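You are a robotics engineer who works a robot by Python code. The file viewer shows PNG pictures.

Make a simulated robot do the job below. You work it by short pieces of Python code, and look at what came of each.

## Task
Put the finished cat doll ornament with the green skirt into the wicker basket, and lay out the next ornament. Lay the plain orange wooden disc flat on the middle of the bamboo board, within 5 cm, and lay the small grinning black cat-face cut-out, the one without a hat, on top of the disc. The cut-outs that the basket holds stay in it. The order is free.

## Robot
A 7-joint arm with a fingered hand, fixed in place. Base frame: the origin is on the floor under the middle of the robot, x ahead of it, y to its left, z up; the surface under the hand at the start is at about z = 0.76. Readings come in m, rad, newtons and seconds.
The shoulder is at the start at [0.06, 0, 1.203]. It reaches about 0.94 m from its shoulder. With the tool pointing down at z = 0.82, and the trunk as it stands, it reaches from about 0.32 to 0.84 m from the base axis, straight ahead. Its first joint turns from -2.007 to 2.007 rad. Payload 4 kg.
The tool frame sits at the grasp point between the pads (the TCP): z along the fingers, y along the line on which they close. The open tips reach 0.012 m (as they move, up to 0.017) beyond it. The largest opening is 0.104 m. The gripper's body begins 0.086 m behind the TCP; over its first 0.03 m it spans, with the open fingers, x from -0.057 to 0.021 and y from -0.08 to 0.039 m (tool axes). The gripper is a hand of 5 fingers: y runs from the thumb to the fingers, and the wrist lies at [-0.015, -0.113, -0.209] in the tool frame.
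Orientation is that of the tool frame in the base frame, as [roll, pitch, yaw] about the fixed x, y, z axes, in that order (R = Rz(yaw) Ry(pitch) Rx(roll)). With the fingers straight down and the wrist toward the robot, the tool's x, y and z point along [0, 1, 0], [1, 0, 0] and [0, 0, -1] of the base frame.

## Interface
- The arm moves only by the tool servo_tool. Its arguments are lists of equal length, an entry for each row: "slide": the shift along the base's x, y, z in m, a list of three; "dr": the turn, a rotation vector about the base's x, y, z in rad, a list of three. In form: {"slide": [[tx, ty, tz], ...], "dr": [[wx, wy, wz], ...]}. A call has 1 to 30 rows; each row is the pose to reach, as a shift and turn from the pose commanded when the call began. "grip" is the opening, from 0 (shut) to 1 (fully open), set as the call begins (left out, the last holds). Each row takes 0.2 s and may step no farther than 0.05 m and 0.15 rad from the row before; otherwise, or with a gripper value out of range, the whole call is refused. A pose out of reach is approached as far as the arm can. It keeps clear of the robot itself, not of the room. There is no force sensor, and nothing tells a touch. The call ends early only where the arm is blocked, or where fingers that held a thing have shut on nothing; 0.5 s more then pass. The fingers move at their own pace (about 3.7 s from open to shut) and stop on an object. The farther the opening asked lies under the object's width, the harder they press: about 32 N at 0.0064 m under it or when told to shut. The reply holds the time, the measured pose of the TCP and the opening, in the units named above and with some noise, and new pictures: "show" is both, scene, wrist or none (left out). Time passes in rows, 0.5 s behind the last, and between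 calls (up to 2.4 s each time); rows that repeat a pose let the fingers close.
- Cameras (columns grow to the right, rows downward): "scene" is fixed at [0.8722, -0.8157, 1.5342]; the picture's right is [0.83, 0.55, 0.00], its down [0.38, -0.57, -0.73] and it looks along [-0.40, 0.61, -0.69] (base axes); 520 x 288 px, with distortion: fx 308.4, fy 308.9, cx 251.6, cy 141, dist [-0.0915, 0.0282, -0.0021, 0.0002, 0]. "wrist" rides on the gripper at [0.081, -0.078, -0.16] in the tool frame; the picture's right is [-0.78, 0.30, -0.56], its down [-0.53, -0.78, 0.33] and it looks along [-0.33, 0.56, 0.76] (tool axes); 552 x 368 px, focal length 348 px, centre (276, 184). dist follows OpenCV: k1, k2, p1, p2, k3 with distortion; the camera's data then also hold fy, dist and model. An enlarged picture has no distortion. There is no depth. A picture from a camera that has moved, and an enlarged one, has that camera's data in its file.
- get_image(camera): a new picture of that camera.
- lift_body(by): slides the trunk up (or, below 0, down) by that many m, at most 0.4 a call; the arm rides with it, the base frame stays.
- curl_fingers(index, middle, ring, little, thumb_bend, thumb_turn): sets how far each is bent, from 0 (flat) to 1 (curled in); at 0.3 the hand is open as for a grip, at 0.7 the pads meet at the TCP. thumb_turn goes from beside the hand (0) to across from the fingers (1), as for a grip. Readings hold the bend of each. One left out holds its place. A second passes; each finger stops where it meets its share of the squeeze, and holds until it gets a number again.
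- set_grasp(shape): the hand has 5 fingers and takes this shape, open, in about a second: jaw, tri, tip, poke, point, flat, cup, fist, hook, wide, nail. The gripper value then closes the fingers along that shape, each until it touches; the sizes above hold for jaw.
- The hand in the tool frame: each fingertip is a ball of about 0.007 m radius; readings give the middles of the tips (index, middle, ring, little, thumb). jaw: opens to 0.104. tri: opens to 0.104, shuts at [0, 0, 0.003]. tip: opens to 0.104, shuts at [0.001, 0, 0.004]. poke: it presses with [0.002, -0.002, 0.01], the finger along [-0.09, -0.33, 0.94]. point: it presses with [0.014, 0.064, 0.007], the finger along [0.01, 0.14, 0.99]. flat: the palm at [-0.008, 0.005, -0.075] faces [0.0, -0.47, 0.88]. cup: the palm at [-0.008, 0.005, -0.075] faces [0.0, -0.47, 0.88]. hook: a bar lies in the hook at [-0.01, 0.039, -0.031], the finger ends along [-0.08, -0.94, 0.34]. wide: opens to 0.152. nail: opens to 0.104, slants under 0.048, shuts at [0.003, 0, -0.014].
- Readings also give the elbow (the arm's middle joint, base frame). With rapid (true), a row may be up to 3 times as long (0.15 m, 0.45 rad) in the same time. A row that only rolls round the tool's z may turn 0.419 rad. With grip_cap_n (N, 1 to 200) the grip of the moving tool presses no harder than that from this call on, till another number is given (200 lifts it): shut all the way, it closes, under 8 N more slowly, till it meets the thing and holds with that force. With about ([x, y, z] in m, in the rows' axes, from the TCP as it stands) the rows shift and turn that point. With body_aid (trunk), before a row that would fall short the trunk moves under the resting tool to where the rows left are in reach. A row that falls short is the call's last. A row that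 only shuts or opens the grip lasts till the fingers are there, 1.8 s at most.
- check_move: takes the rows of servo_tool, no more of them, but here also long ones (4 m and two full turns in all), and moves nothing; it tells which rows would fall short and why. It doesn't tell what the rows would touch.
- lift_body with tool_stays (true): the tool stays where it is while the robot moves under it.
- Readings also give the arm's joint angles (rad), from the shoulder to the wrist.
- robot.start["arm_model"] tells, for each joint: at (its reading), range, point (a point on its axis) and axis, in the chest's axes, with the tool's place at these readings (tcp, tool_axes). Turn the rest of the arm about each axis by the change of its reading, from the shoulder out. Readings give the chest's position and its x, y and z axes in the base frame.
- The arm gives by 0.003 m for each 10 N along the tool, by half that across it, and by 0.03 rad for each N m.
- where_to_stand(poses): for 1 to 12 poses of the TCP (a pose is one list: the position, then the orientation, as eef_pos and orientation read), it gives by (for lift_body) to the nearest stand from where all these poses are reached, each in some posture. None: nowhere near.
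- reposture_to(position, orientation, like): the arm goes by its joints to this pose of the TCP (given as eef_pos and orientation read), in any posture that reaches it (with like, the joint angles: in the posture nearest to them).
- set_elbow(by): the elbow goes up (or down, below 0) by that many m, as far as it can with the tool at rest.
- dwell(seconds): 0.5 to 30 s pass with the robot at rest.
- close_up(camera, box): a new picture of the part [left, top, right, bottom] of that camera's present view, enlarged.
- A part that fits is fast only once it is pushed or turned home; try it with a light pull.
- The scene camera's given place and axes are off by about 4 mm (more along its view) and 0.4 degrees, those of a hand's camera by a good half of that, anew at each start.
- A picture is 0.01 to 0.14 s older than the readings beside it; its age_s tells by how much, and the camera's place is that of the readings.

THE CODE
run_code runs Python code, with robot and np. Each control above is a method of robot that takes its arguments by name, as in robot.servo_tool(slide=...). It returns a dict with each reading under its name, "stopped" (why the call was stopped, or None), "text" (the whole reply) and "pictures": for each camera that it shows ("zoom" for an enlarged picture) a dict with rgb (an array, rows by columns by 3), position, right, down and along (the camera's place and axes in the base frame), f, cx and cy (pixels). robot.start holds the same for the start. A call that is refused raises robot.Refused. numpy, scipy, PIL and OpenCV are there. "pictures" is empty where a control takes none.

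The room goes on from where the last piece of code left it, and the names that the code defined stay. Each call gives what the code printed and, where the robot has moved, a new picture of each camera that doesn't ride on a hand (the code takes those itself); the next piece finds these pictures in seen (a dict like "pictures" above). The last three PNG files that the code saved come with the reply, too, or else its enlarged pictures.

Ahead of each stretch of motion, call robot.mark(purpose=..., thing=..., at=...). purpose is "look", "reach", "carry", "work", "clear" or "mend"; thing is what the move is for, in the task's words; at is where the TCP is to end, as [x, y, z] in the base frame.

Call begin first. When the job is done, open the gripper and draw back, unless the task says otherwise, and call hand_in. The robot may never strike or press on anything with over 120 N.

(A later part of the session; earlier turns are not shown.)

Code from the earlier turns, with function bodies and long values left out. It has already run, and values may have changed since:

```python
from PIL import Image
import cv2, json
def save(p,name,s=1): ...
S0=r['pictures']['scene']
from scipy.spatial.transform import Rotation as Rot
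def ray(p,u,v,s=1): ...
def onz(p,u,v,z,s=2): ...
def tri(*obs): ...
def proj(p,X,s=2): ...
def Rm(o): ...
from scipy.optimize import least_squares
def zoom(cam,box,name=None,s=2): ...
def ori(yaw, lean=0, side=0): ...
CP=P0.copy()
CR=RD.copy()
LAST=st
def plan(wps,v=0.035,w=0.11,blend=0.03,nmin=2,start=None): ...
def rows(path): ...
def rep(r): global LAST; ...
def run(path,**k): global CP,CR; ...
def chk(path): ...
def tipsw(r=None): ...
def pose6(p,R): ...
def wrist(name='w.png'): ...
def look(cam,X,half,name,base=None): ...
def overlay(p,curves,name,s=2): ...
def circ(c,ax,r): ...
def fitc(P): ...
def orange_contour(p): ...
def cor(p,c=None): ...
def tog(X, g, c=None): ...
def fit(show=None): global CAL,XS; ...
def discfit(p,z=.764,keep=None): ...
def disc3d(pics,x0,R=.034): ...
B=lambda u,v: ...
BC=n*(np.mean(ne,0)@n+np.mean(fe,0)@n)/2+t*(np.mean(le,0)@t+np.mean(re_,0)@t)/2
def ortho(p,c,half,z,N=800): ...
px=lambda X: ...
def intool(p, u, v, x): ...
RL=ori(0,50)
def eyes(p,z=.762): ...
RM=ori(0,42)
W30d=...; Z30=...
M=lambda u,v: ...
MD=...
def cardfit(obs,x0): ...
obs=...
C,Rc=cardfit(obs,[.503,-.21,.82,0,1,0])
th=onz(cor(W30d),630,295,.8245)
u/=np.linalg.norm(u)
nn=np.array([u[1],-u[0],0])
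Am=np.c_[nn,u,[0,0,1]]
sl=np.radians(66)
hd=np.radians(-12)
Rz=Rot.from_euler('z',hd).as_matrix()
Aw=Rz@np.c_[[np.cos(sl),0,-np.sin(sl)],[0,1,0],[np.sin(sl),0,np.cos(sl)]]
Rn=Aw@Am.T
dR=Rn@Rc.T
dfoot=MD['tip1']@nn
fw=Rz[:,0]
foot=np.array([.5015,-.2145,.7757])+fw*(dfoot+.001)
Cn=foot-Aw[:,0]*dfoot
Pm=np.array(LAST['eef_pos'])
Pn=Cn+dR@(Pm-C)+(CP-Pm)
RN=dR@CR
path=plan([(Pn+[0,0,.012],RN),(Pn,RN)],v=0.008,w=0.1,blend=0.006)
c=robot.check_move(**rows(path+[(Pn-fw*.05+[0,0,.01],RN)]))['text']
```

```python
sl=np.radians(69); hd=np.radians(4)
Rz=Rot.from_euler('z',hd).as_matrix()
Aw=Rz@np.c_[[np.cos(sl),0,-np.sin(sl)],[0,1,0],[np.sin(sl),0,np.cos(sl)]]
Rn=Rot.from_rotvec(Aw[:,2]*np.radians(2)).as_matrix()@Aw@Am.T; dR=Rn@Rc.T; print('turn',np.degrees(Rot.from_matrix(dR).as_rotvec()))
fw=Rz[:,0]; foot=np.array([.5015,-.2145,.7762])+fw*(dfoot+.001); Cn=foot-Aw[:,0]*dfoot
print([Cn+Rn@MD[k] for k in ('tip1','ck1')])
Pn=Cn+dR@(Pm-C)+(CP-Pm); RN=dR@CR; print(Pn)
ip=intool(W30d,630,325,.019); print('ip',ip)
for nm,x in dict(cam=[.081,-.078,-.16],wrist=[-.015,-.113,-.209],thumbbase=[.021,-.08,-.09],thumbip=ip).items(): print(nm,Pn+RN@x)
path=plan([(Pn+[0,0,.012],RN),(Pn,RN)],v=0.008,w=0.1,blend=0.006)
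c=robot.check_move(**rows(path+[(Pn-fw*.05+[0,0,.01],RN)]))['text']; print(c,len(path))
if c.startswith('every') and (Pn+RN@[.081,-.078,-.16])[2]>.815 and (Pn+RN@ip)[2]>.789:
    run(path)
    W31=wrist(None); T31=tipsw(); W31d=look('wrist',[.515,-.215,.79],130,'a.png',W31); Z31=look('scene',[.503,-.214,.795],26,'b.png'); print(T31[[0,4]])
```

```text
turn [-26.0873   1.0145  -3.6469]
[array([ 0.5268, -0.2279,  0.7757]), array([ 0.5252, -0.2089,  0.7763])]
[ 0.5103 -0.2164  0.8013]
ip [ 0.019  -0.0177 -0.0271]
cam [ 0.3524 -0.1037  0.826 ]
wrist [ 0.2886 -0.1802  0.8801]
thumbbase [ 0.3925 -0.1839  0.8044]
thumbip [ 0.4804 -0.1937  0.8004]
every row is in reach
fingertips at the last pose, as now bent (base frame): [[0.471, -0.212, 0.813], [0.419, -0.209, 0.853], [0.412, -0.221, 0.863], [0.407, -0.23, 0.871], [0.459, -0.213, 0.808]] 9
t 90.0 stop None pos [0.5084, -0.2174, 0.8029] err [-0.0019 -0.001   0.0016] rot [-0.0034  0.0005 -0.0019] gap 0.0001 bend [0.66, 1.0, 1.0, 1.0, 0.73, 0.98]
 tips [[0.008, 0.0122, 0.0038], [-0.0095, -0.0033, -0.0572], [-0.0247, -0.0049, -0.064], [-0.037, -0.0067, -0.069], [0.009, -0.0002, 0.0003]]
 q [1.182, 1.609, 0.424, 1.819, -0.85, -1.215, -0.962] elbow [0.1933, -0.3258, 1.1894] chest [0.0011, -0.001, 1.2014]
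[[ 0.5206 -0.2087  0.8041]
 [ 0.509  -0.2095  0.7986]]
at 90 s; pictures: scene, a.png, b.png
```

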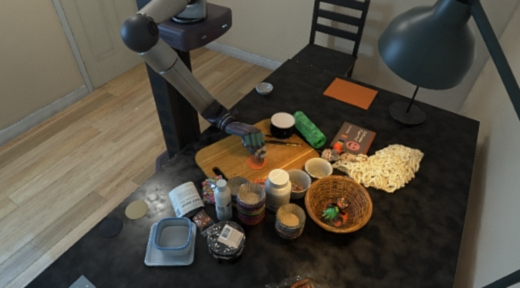

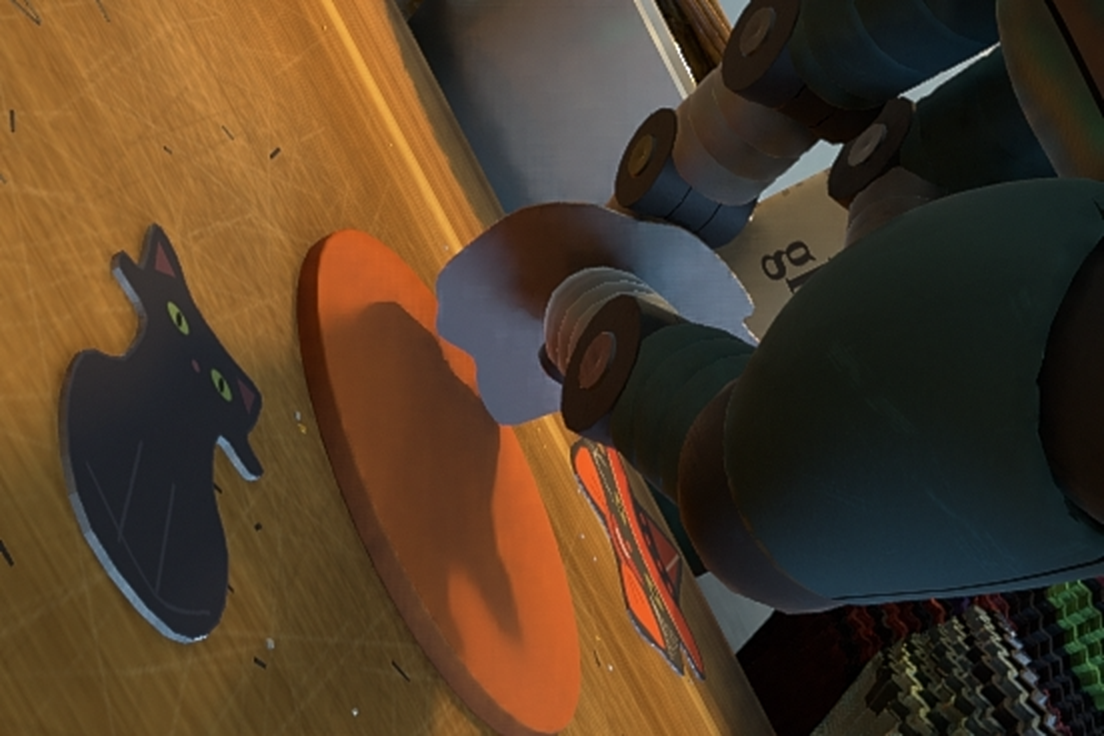

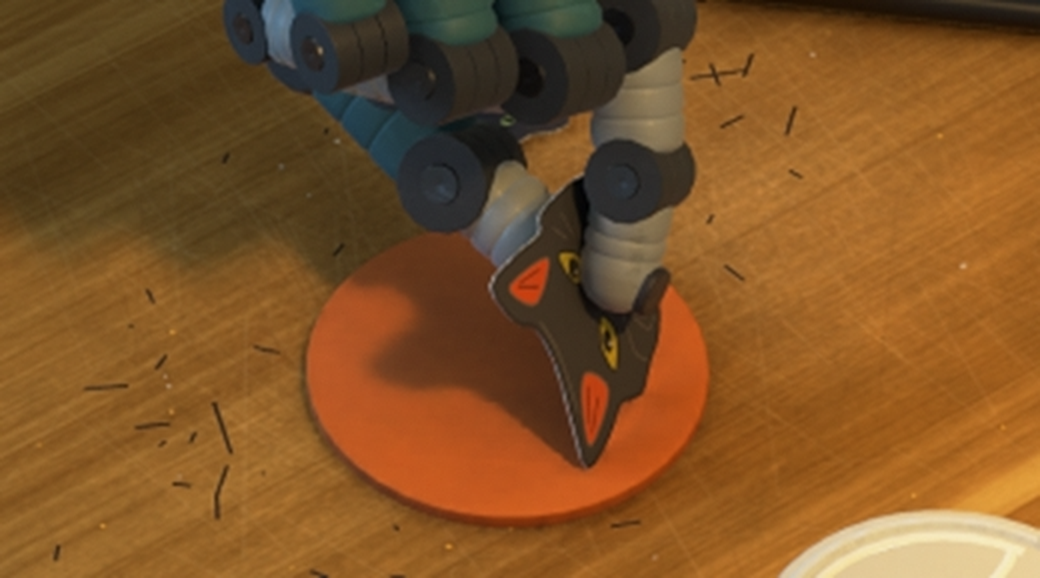

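```python
robot.mark(purpose='clear',thing='cat-face cut-out on the disc',at=[.46,-.22,.815])
rep(robot.curl_fingers(index=0.58))
W32=wrist(None); T32=tipsw(); W32d=look('wrist',[.515,-.215,.79],130,'a.png',W32); Z32=look('scene',[.503,-.214,.795],26,'b.png'); print(T32[[0,4]])
```

```text
t 91.3 stop None pos [0.5084, -0.2175, 0.8028] err [-0.0019 -0.0011  0.0015] rot [-0.0012  0.0039  0.0014] gap 0.0048 bend [0.61, 1.0, 1.0, 1.0, 0.74, 0.97]
 tips [[0.0056, 0.0195, 0.0036], [-0.0095, -0.0033, -0.0572], [-0.0247, -0.0049, -0.064], [-0.037, -0.0067, -0.069], [0.0096, -0.0002, -0.0001]]
 q [1.182, 1.609, 0.424, 1.819, -0.85, -1.215, -0.96] elbow [0.1943, -0.324, 1.1889] chest [0.0011, -0.001, 1.2013]
[[ 0.5259 -0.209   0.8095]
 [ 0.5087 -0.2089  0.7985]]
at 92 s; pictures: scene, a.png, b.png
```

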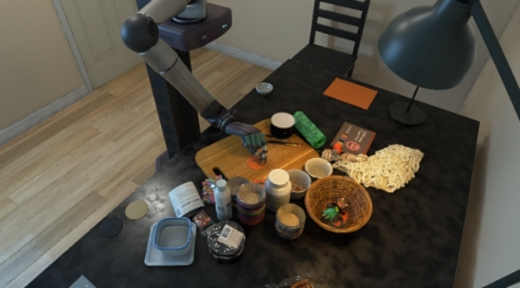

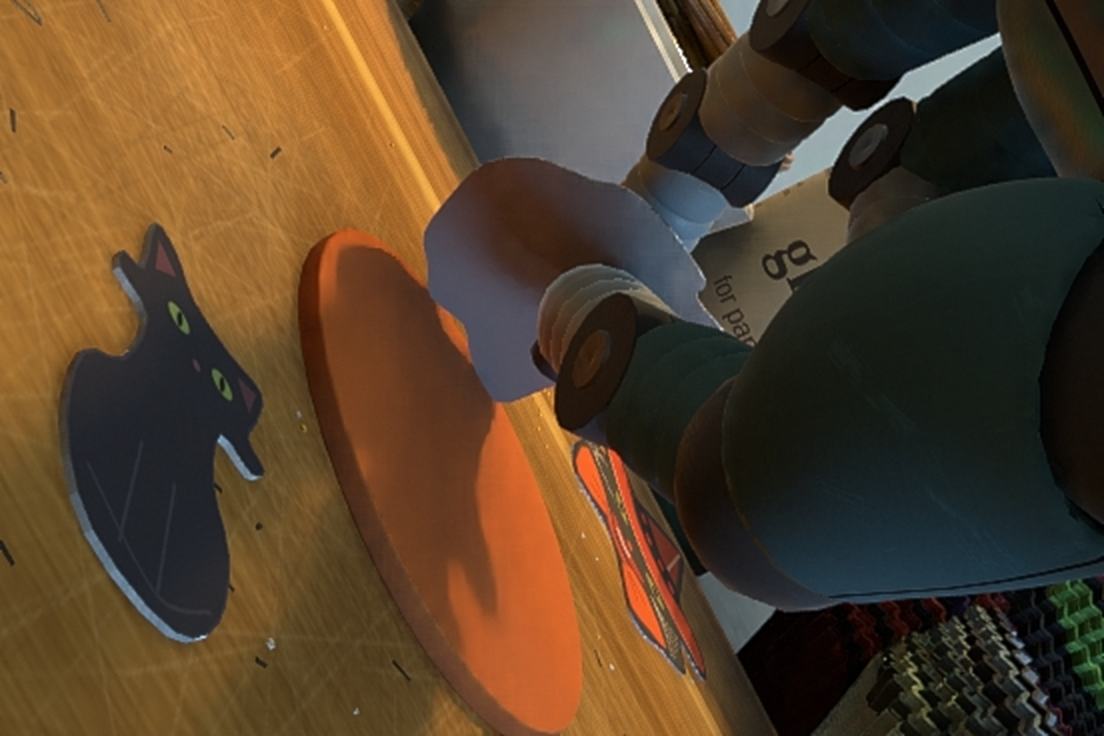

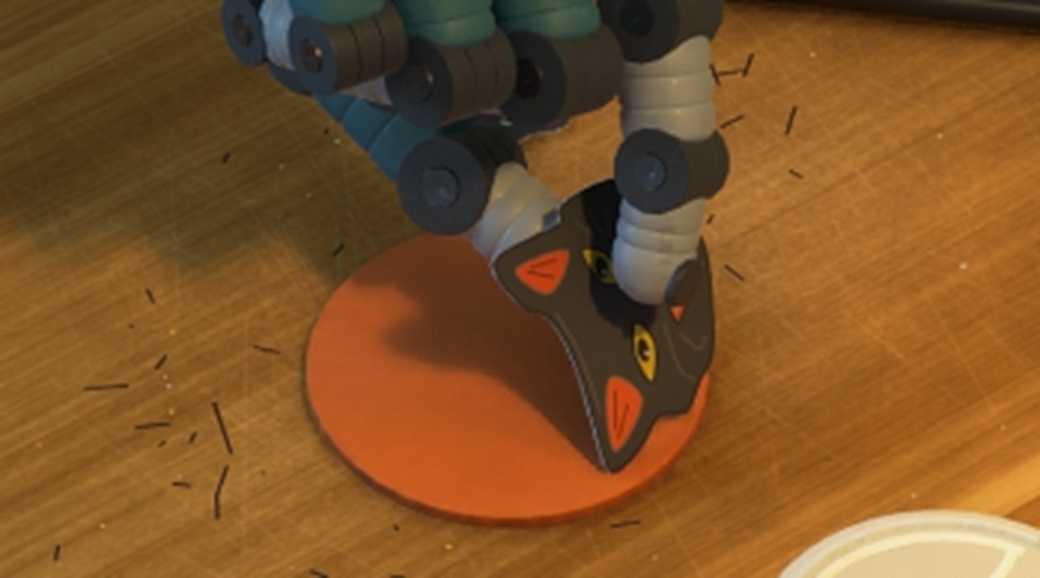

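```python
obs=[(Z32,'tip1',612,472),(Z32,'o1',613,449),(Z32,'e1',645,351),(Z32,'e2',603,268),(Z32,'o2',515,270),(Z32,'tip2',493,264),(Z32,'n2',562,203),(Z32,'ck1',688,411),(W32d,'tip1',498,402),(W32d,'ck1',429,292),(W32d,'n1',465,327)]
C2,Rc2=cardfit(obs,np.r_[Cn,Rot.from_matrix(Rn).as_rotvec()])
for k in ('tip1','ck1','com'): print(k,C2+Rc2@MD[k])
fw=Rc2[:,2]*[1,1,0]; fw/=np.linalg.norm(fw); ft=C2+Rc2@nn*dfoot; print('fw',fw,'flat com',ft-fw*dfoot)
print('thumb in card',Am.T@Rc2.T@(T32[4]-C2))
assert np.linalg.norm((ft-fw*dfoot)[:2]-[.5015,-.2145])<.014
p0=CP.copy()
run([(p0-fw*d+[0,0,z],CR) for d,z in [(.003,.0005),(.011,.002),(.023,.003),(.037,.005),(.048,.012),(.053,.022)]])
W33=wrist(None); W33d=look('wrist',[.503,-.215,.78],120,'a.png',W33); Z33=look('scene',[.503,-.214,.785],26,'b.png')
```

```text
res [ 0.5  0.3  0.6 -0.1  0.4 -0.6  0.2 -0.6  0.2 -0.2 -0.1 -0.2 -0.3  0.4
  0.5 -0.2 -0.7  0.5  0.4  1.   0.4  0.7]
normal [ 0.8334 -0.1459  0.533 ] slope 57.78957432444542
tip1 [ 0.5295 -0.2256  0.7762]
ck1 [ 0.5326 -0.2068  0.7765]
com [ 0.5199 -0.2082  0.796 ]
fw [ 0.985  -0.1725  0.    ] flat com [ 0.5094 -0.2059  0.7764]
thumb in card [-0.008  -0.0025 -0.0079]
t 93.4 stop None pos [0.4572, -0.2088, 0.824] err [-0.0009 -0.0016  0.0007] rot [-0.0012  0.0039  0.0014] gap 0.0098 bend [0.57, 1.0, 1.0, 1.0, 0.75, 0.97]
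 tips [[0.0065, 0.0244, 0.0049], [-0.0095, -0.0033, -0.0572], [-0.0247, -0.0049, -0.064], [-0.037, -0.0067, -0.069], [0.0096, -0.0002, -0.0001]]
 q [1.264, 1.567, 0.361, 1.969, -0.915, -1.297, -0.998] elbow [0.1675, -0.3342, 1.2064] chest [0.0014, -0.0007, 1.2042]
at 93 s; pictures: scene, a.png, b.png
```

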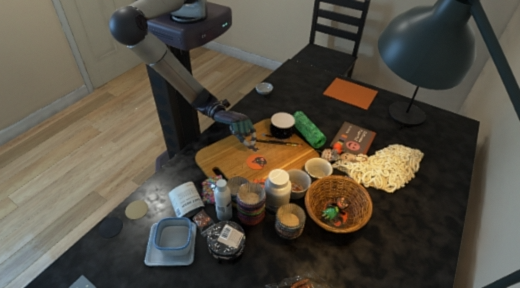

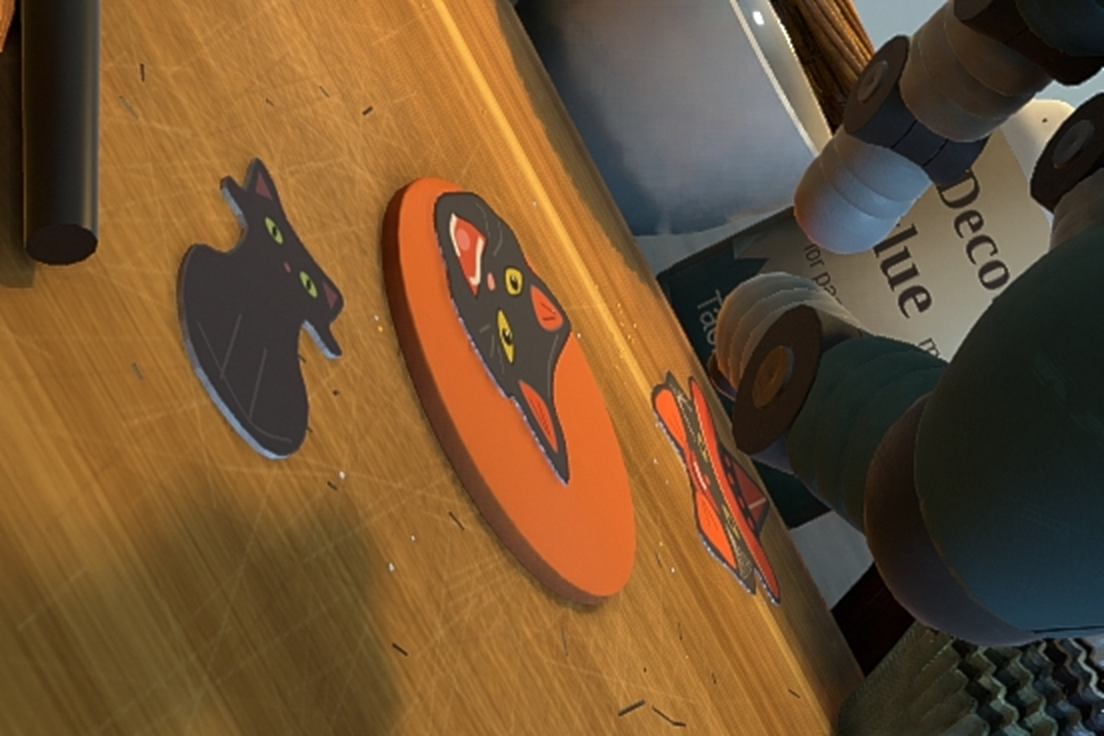

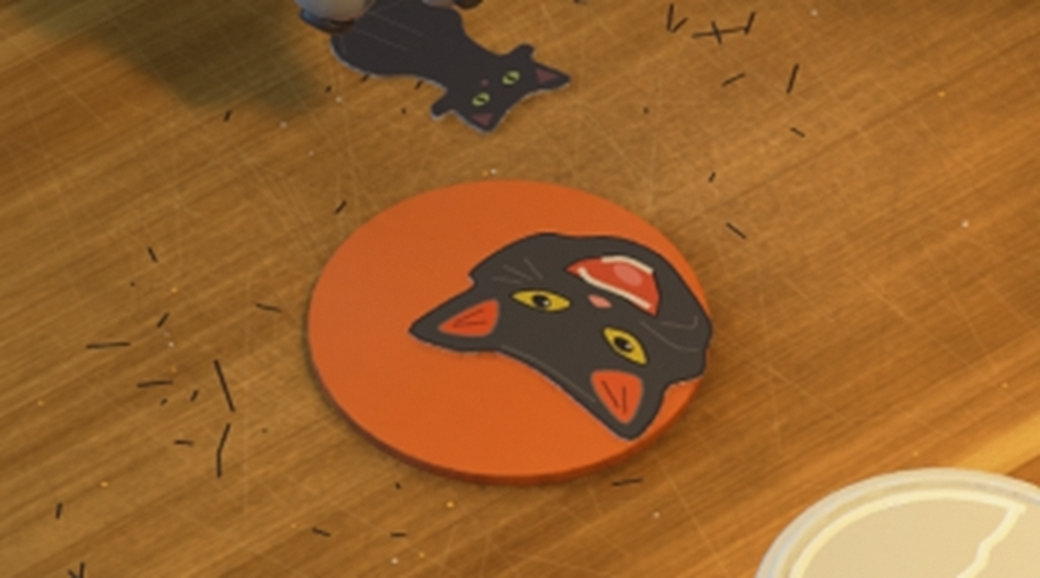

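```python
robot.mark(purpose='clear',thing='finished layout on the bamboo board',at=[.43,-.19,.99])
path=plan([([.45,-.205,.88],CR),([.43,-.19,.99],ori(0,25))],v=0.04,w=0.13)
c=robot.check_move(**rows(path))['text']; print(c)
if c.startswith('every'): run(path,grip=1,grip_cap_n=200)
S1=robot.get_image(camera='scene')['pictures']['scene']; S1['cam']='scene'
Zb3=zoom('scene',[295,170,385,240],'a.png'); ZB2=zoom('scene',[188,108,328,198],'b.png',3)
d=np.abs(cv2.GaussianBlur(S1['rgb'],(3,3),0).astype(float)-cv2.GaussianBlur(S0['rgb'],(3,3),0))
Image.fromarray(np.vstack([S1['rgb'],np.clip(d*4,0,255).astype('u1')])).resize((1300,1440),Image.LANCZOS).save('c.png')
dc=fitc([onz(cor(Z33),u,v,.7762) for u,v in [(308,325),(345,245),(500,180),(640,218),(660,428),(520,477),(375,433)]]); print('disc',dc,'from board middle',np.linalg.norm(dc[0]-BC))
C3,R3=cardfit([(Z33,'tip1',632,438),(Z33,'e1',626,345),(Z33,'e2',541,301),(Z33,'tip2',410,330),(Z33,'o2',438,330),(W33d,'e1',514,281),(W33d,'e2',506,336),(W33d,'tip2',567,483)],[.51,-.207,.776,0,0,-.7]); print('face',C3,np.linalg.norm(C3[:2]-dc[0]))
```

```text
every row is in reach
fingertips at the last pose, as now bent (base frame): [[0.452, -0.185, 0.998], [0.401, -0.2, 1.041], [0.397, -0.216, 1.047], [0.394, -0.228, 1.051], [0.428, -0.181, 0.991]]
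t 95.5 stop None pos [0.4274, -0.191, 0.9916] err [-0.0026 -0.001   0.0016] rot [-0.005  -0.0003 -0.0018] gap 0.0914 bend [0.3, 0.93, 0.95, 0.96, 0.35, 0.97]
 tips [[0.0012, 0.0591, 0.0025], [-0.0087, -0.0037, -0.0469], [-0.0256, -0.0068, -0.0565], [-0.0357, -0.0074, -0.0621], [0.0, -0.0601, 0.0011]]
 q [1.518, 0.831, 0.702, 2.325, -0.84, -0.613, -0.281] elbow [0.074, -0.2588, 1.4384] chest [0.0001, -0.0012, 1.2017]
disc (array([ 0.5019, -0.2151]), np.float64(0.03366754208824908), np.float64(0.00041154334443631313)) from board middle 0.026348103617183056
res [ 0.2  0.1  0.1 -0.3  0.5 -0.1 -0.   0.   0.4 -0.4  0.1  0.5 -0.   0.4
  0.1  0.5]
normal [-0.0148  0.0146  0.9998] slope 1.192396913363511
face [ 0.5118 -0.2079  0.7767] 0.012286156964242284
at 97 s; pictures: scene, a.png, b.png, c.png
```

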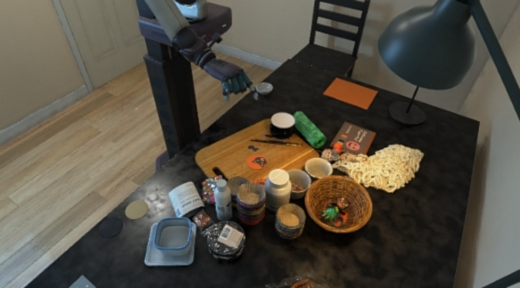

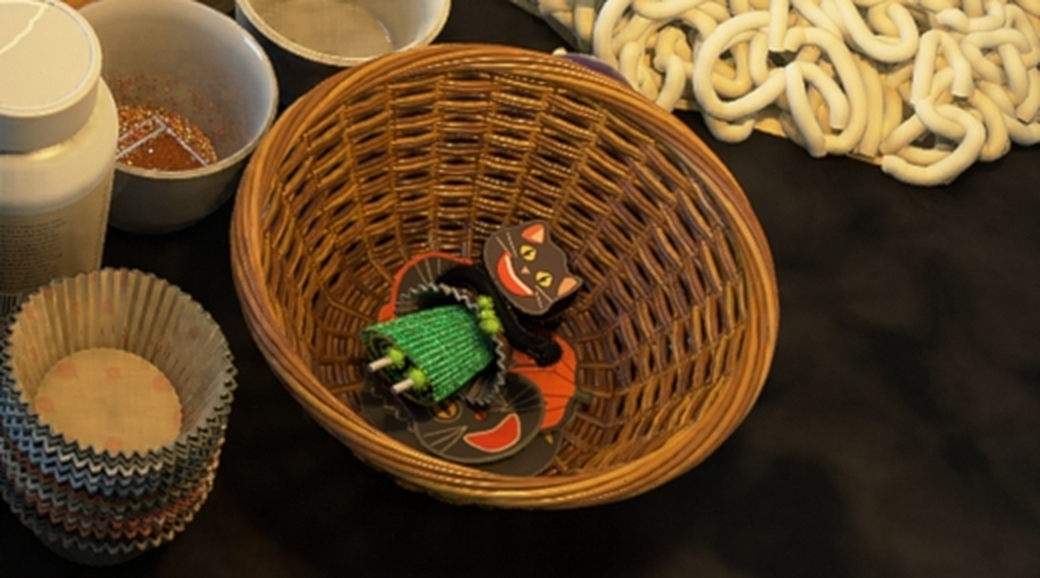

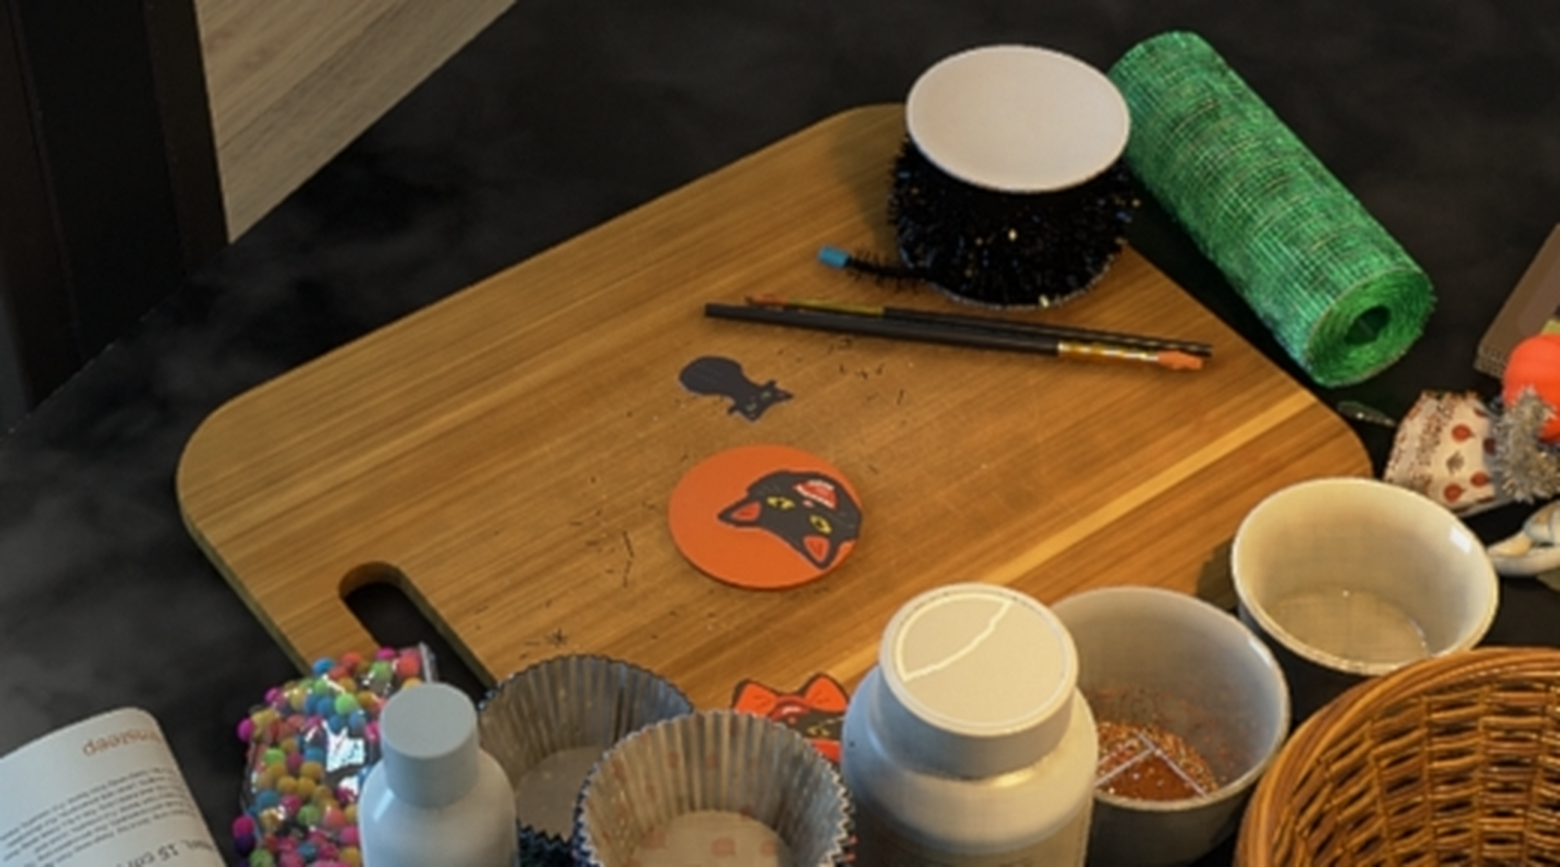

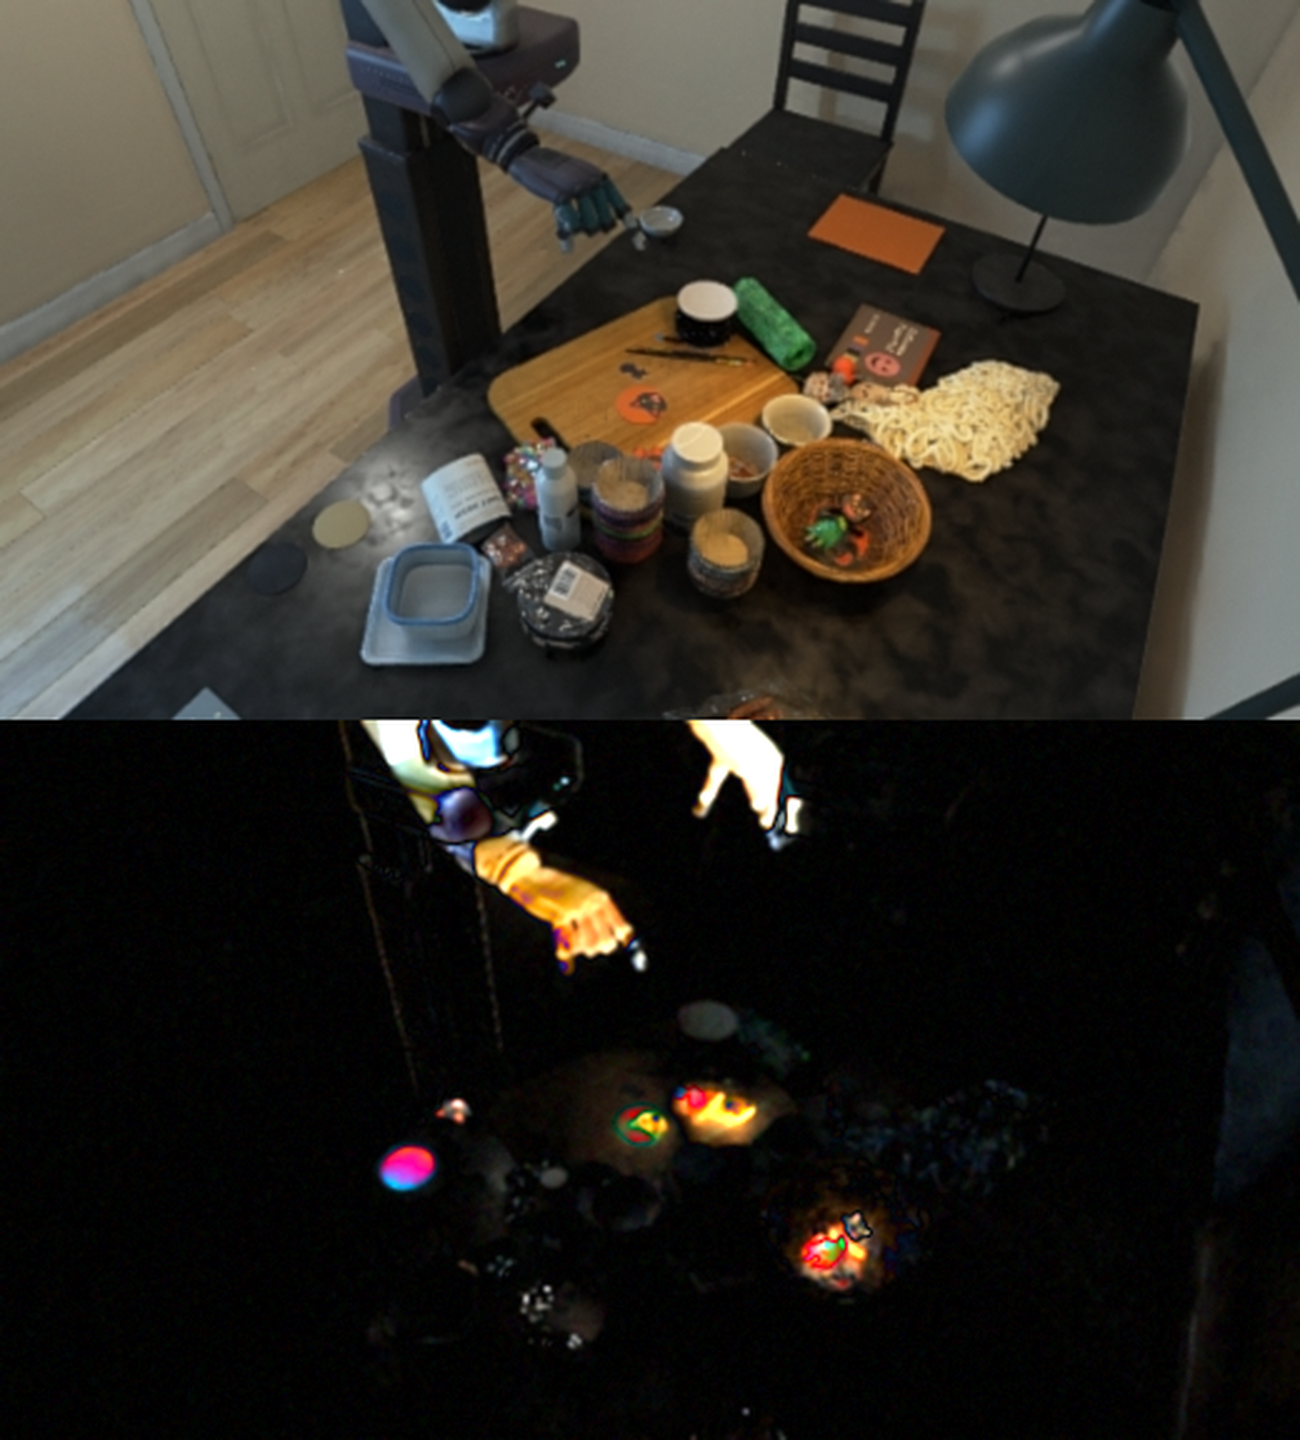

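Request:
hand_in()

```text
Handed in.
```

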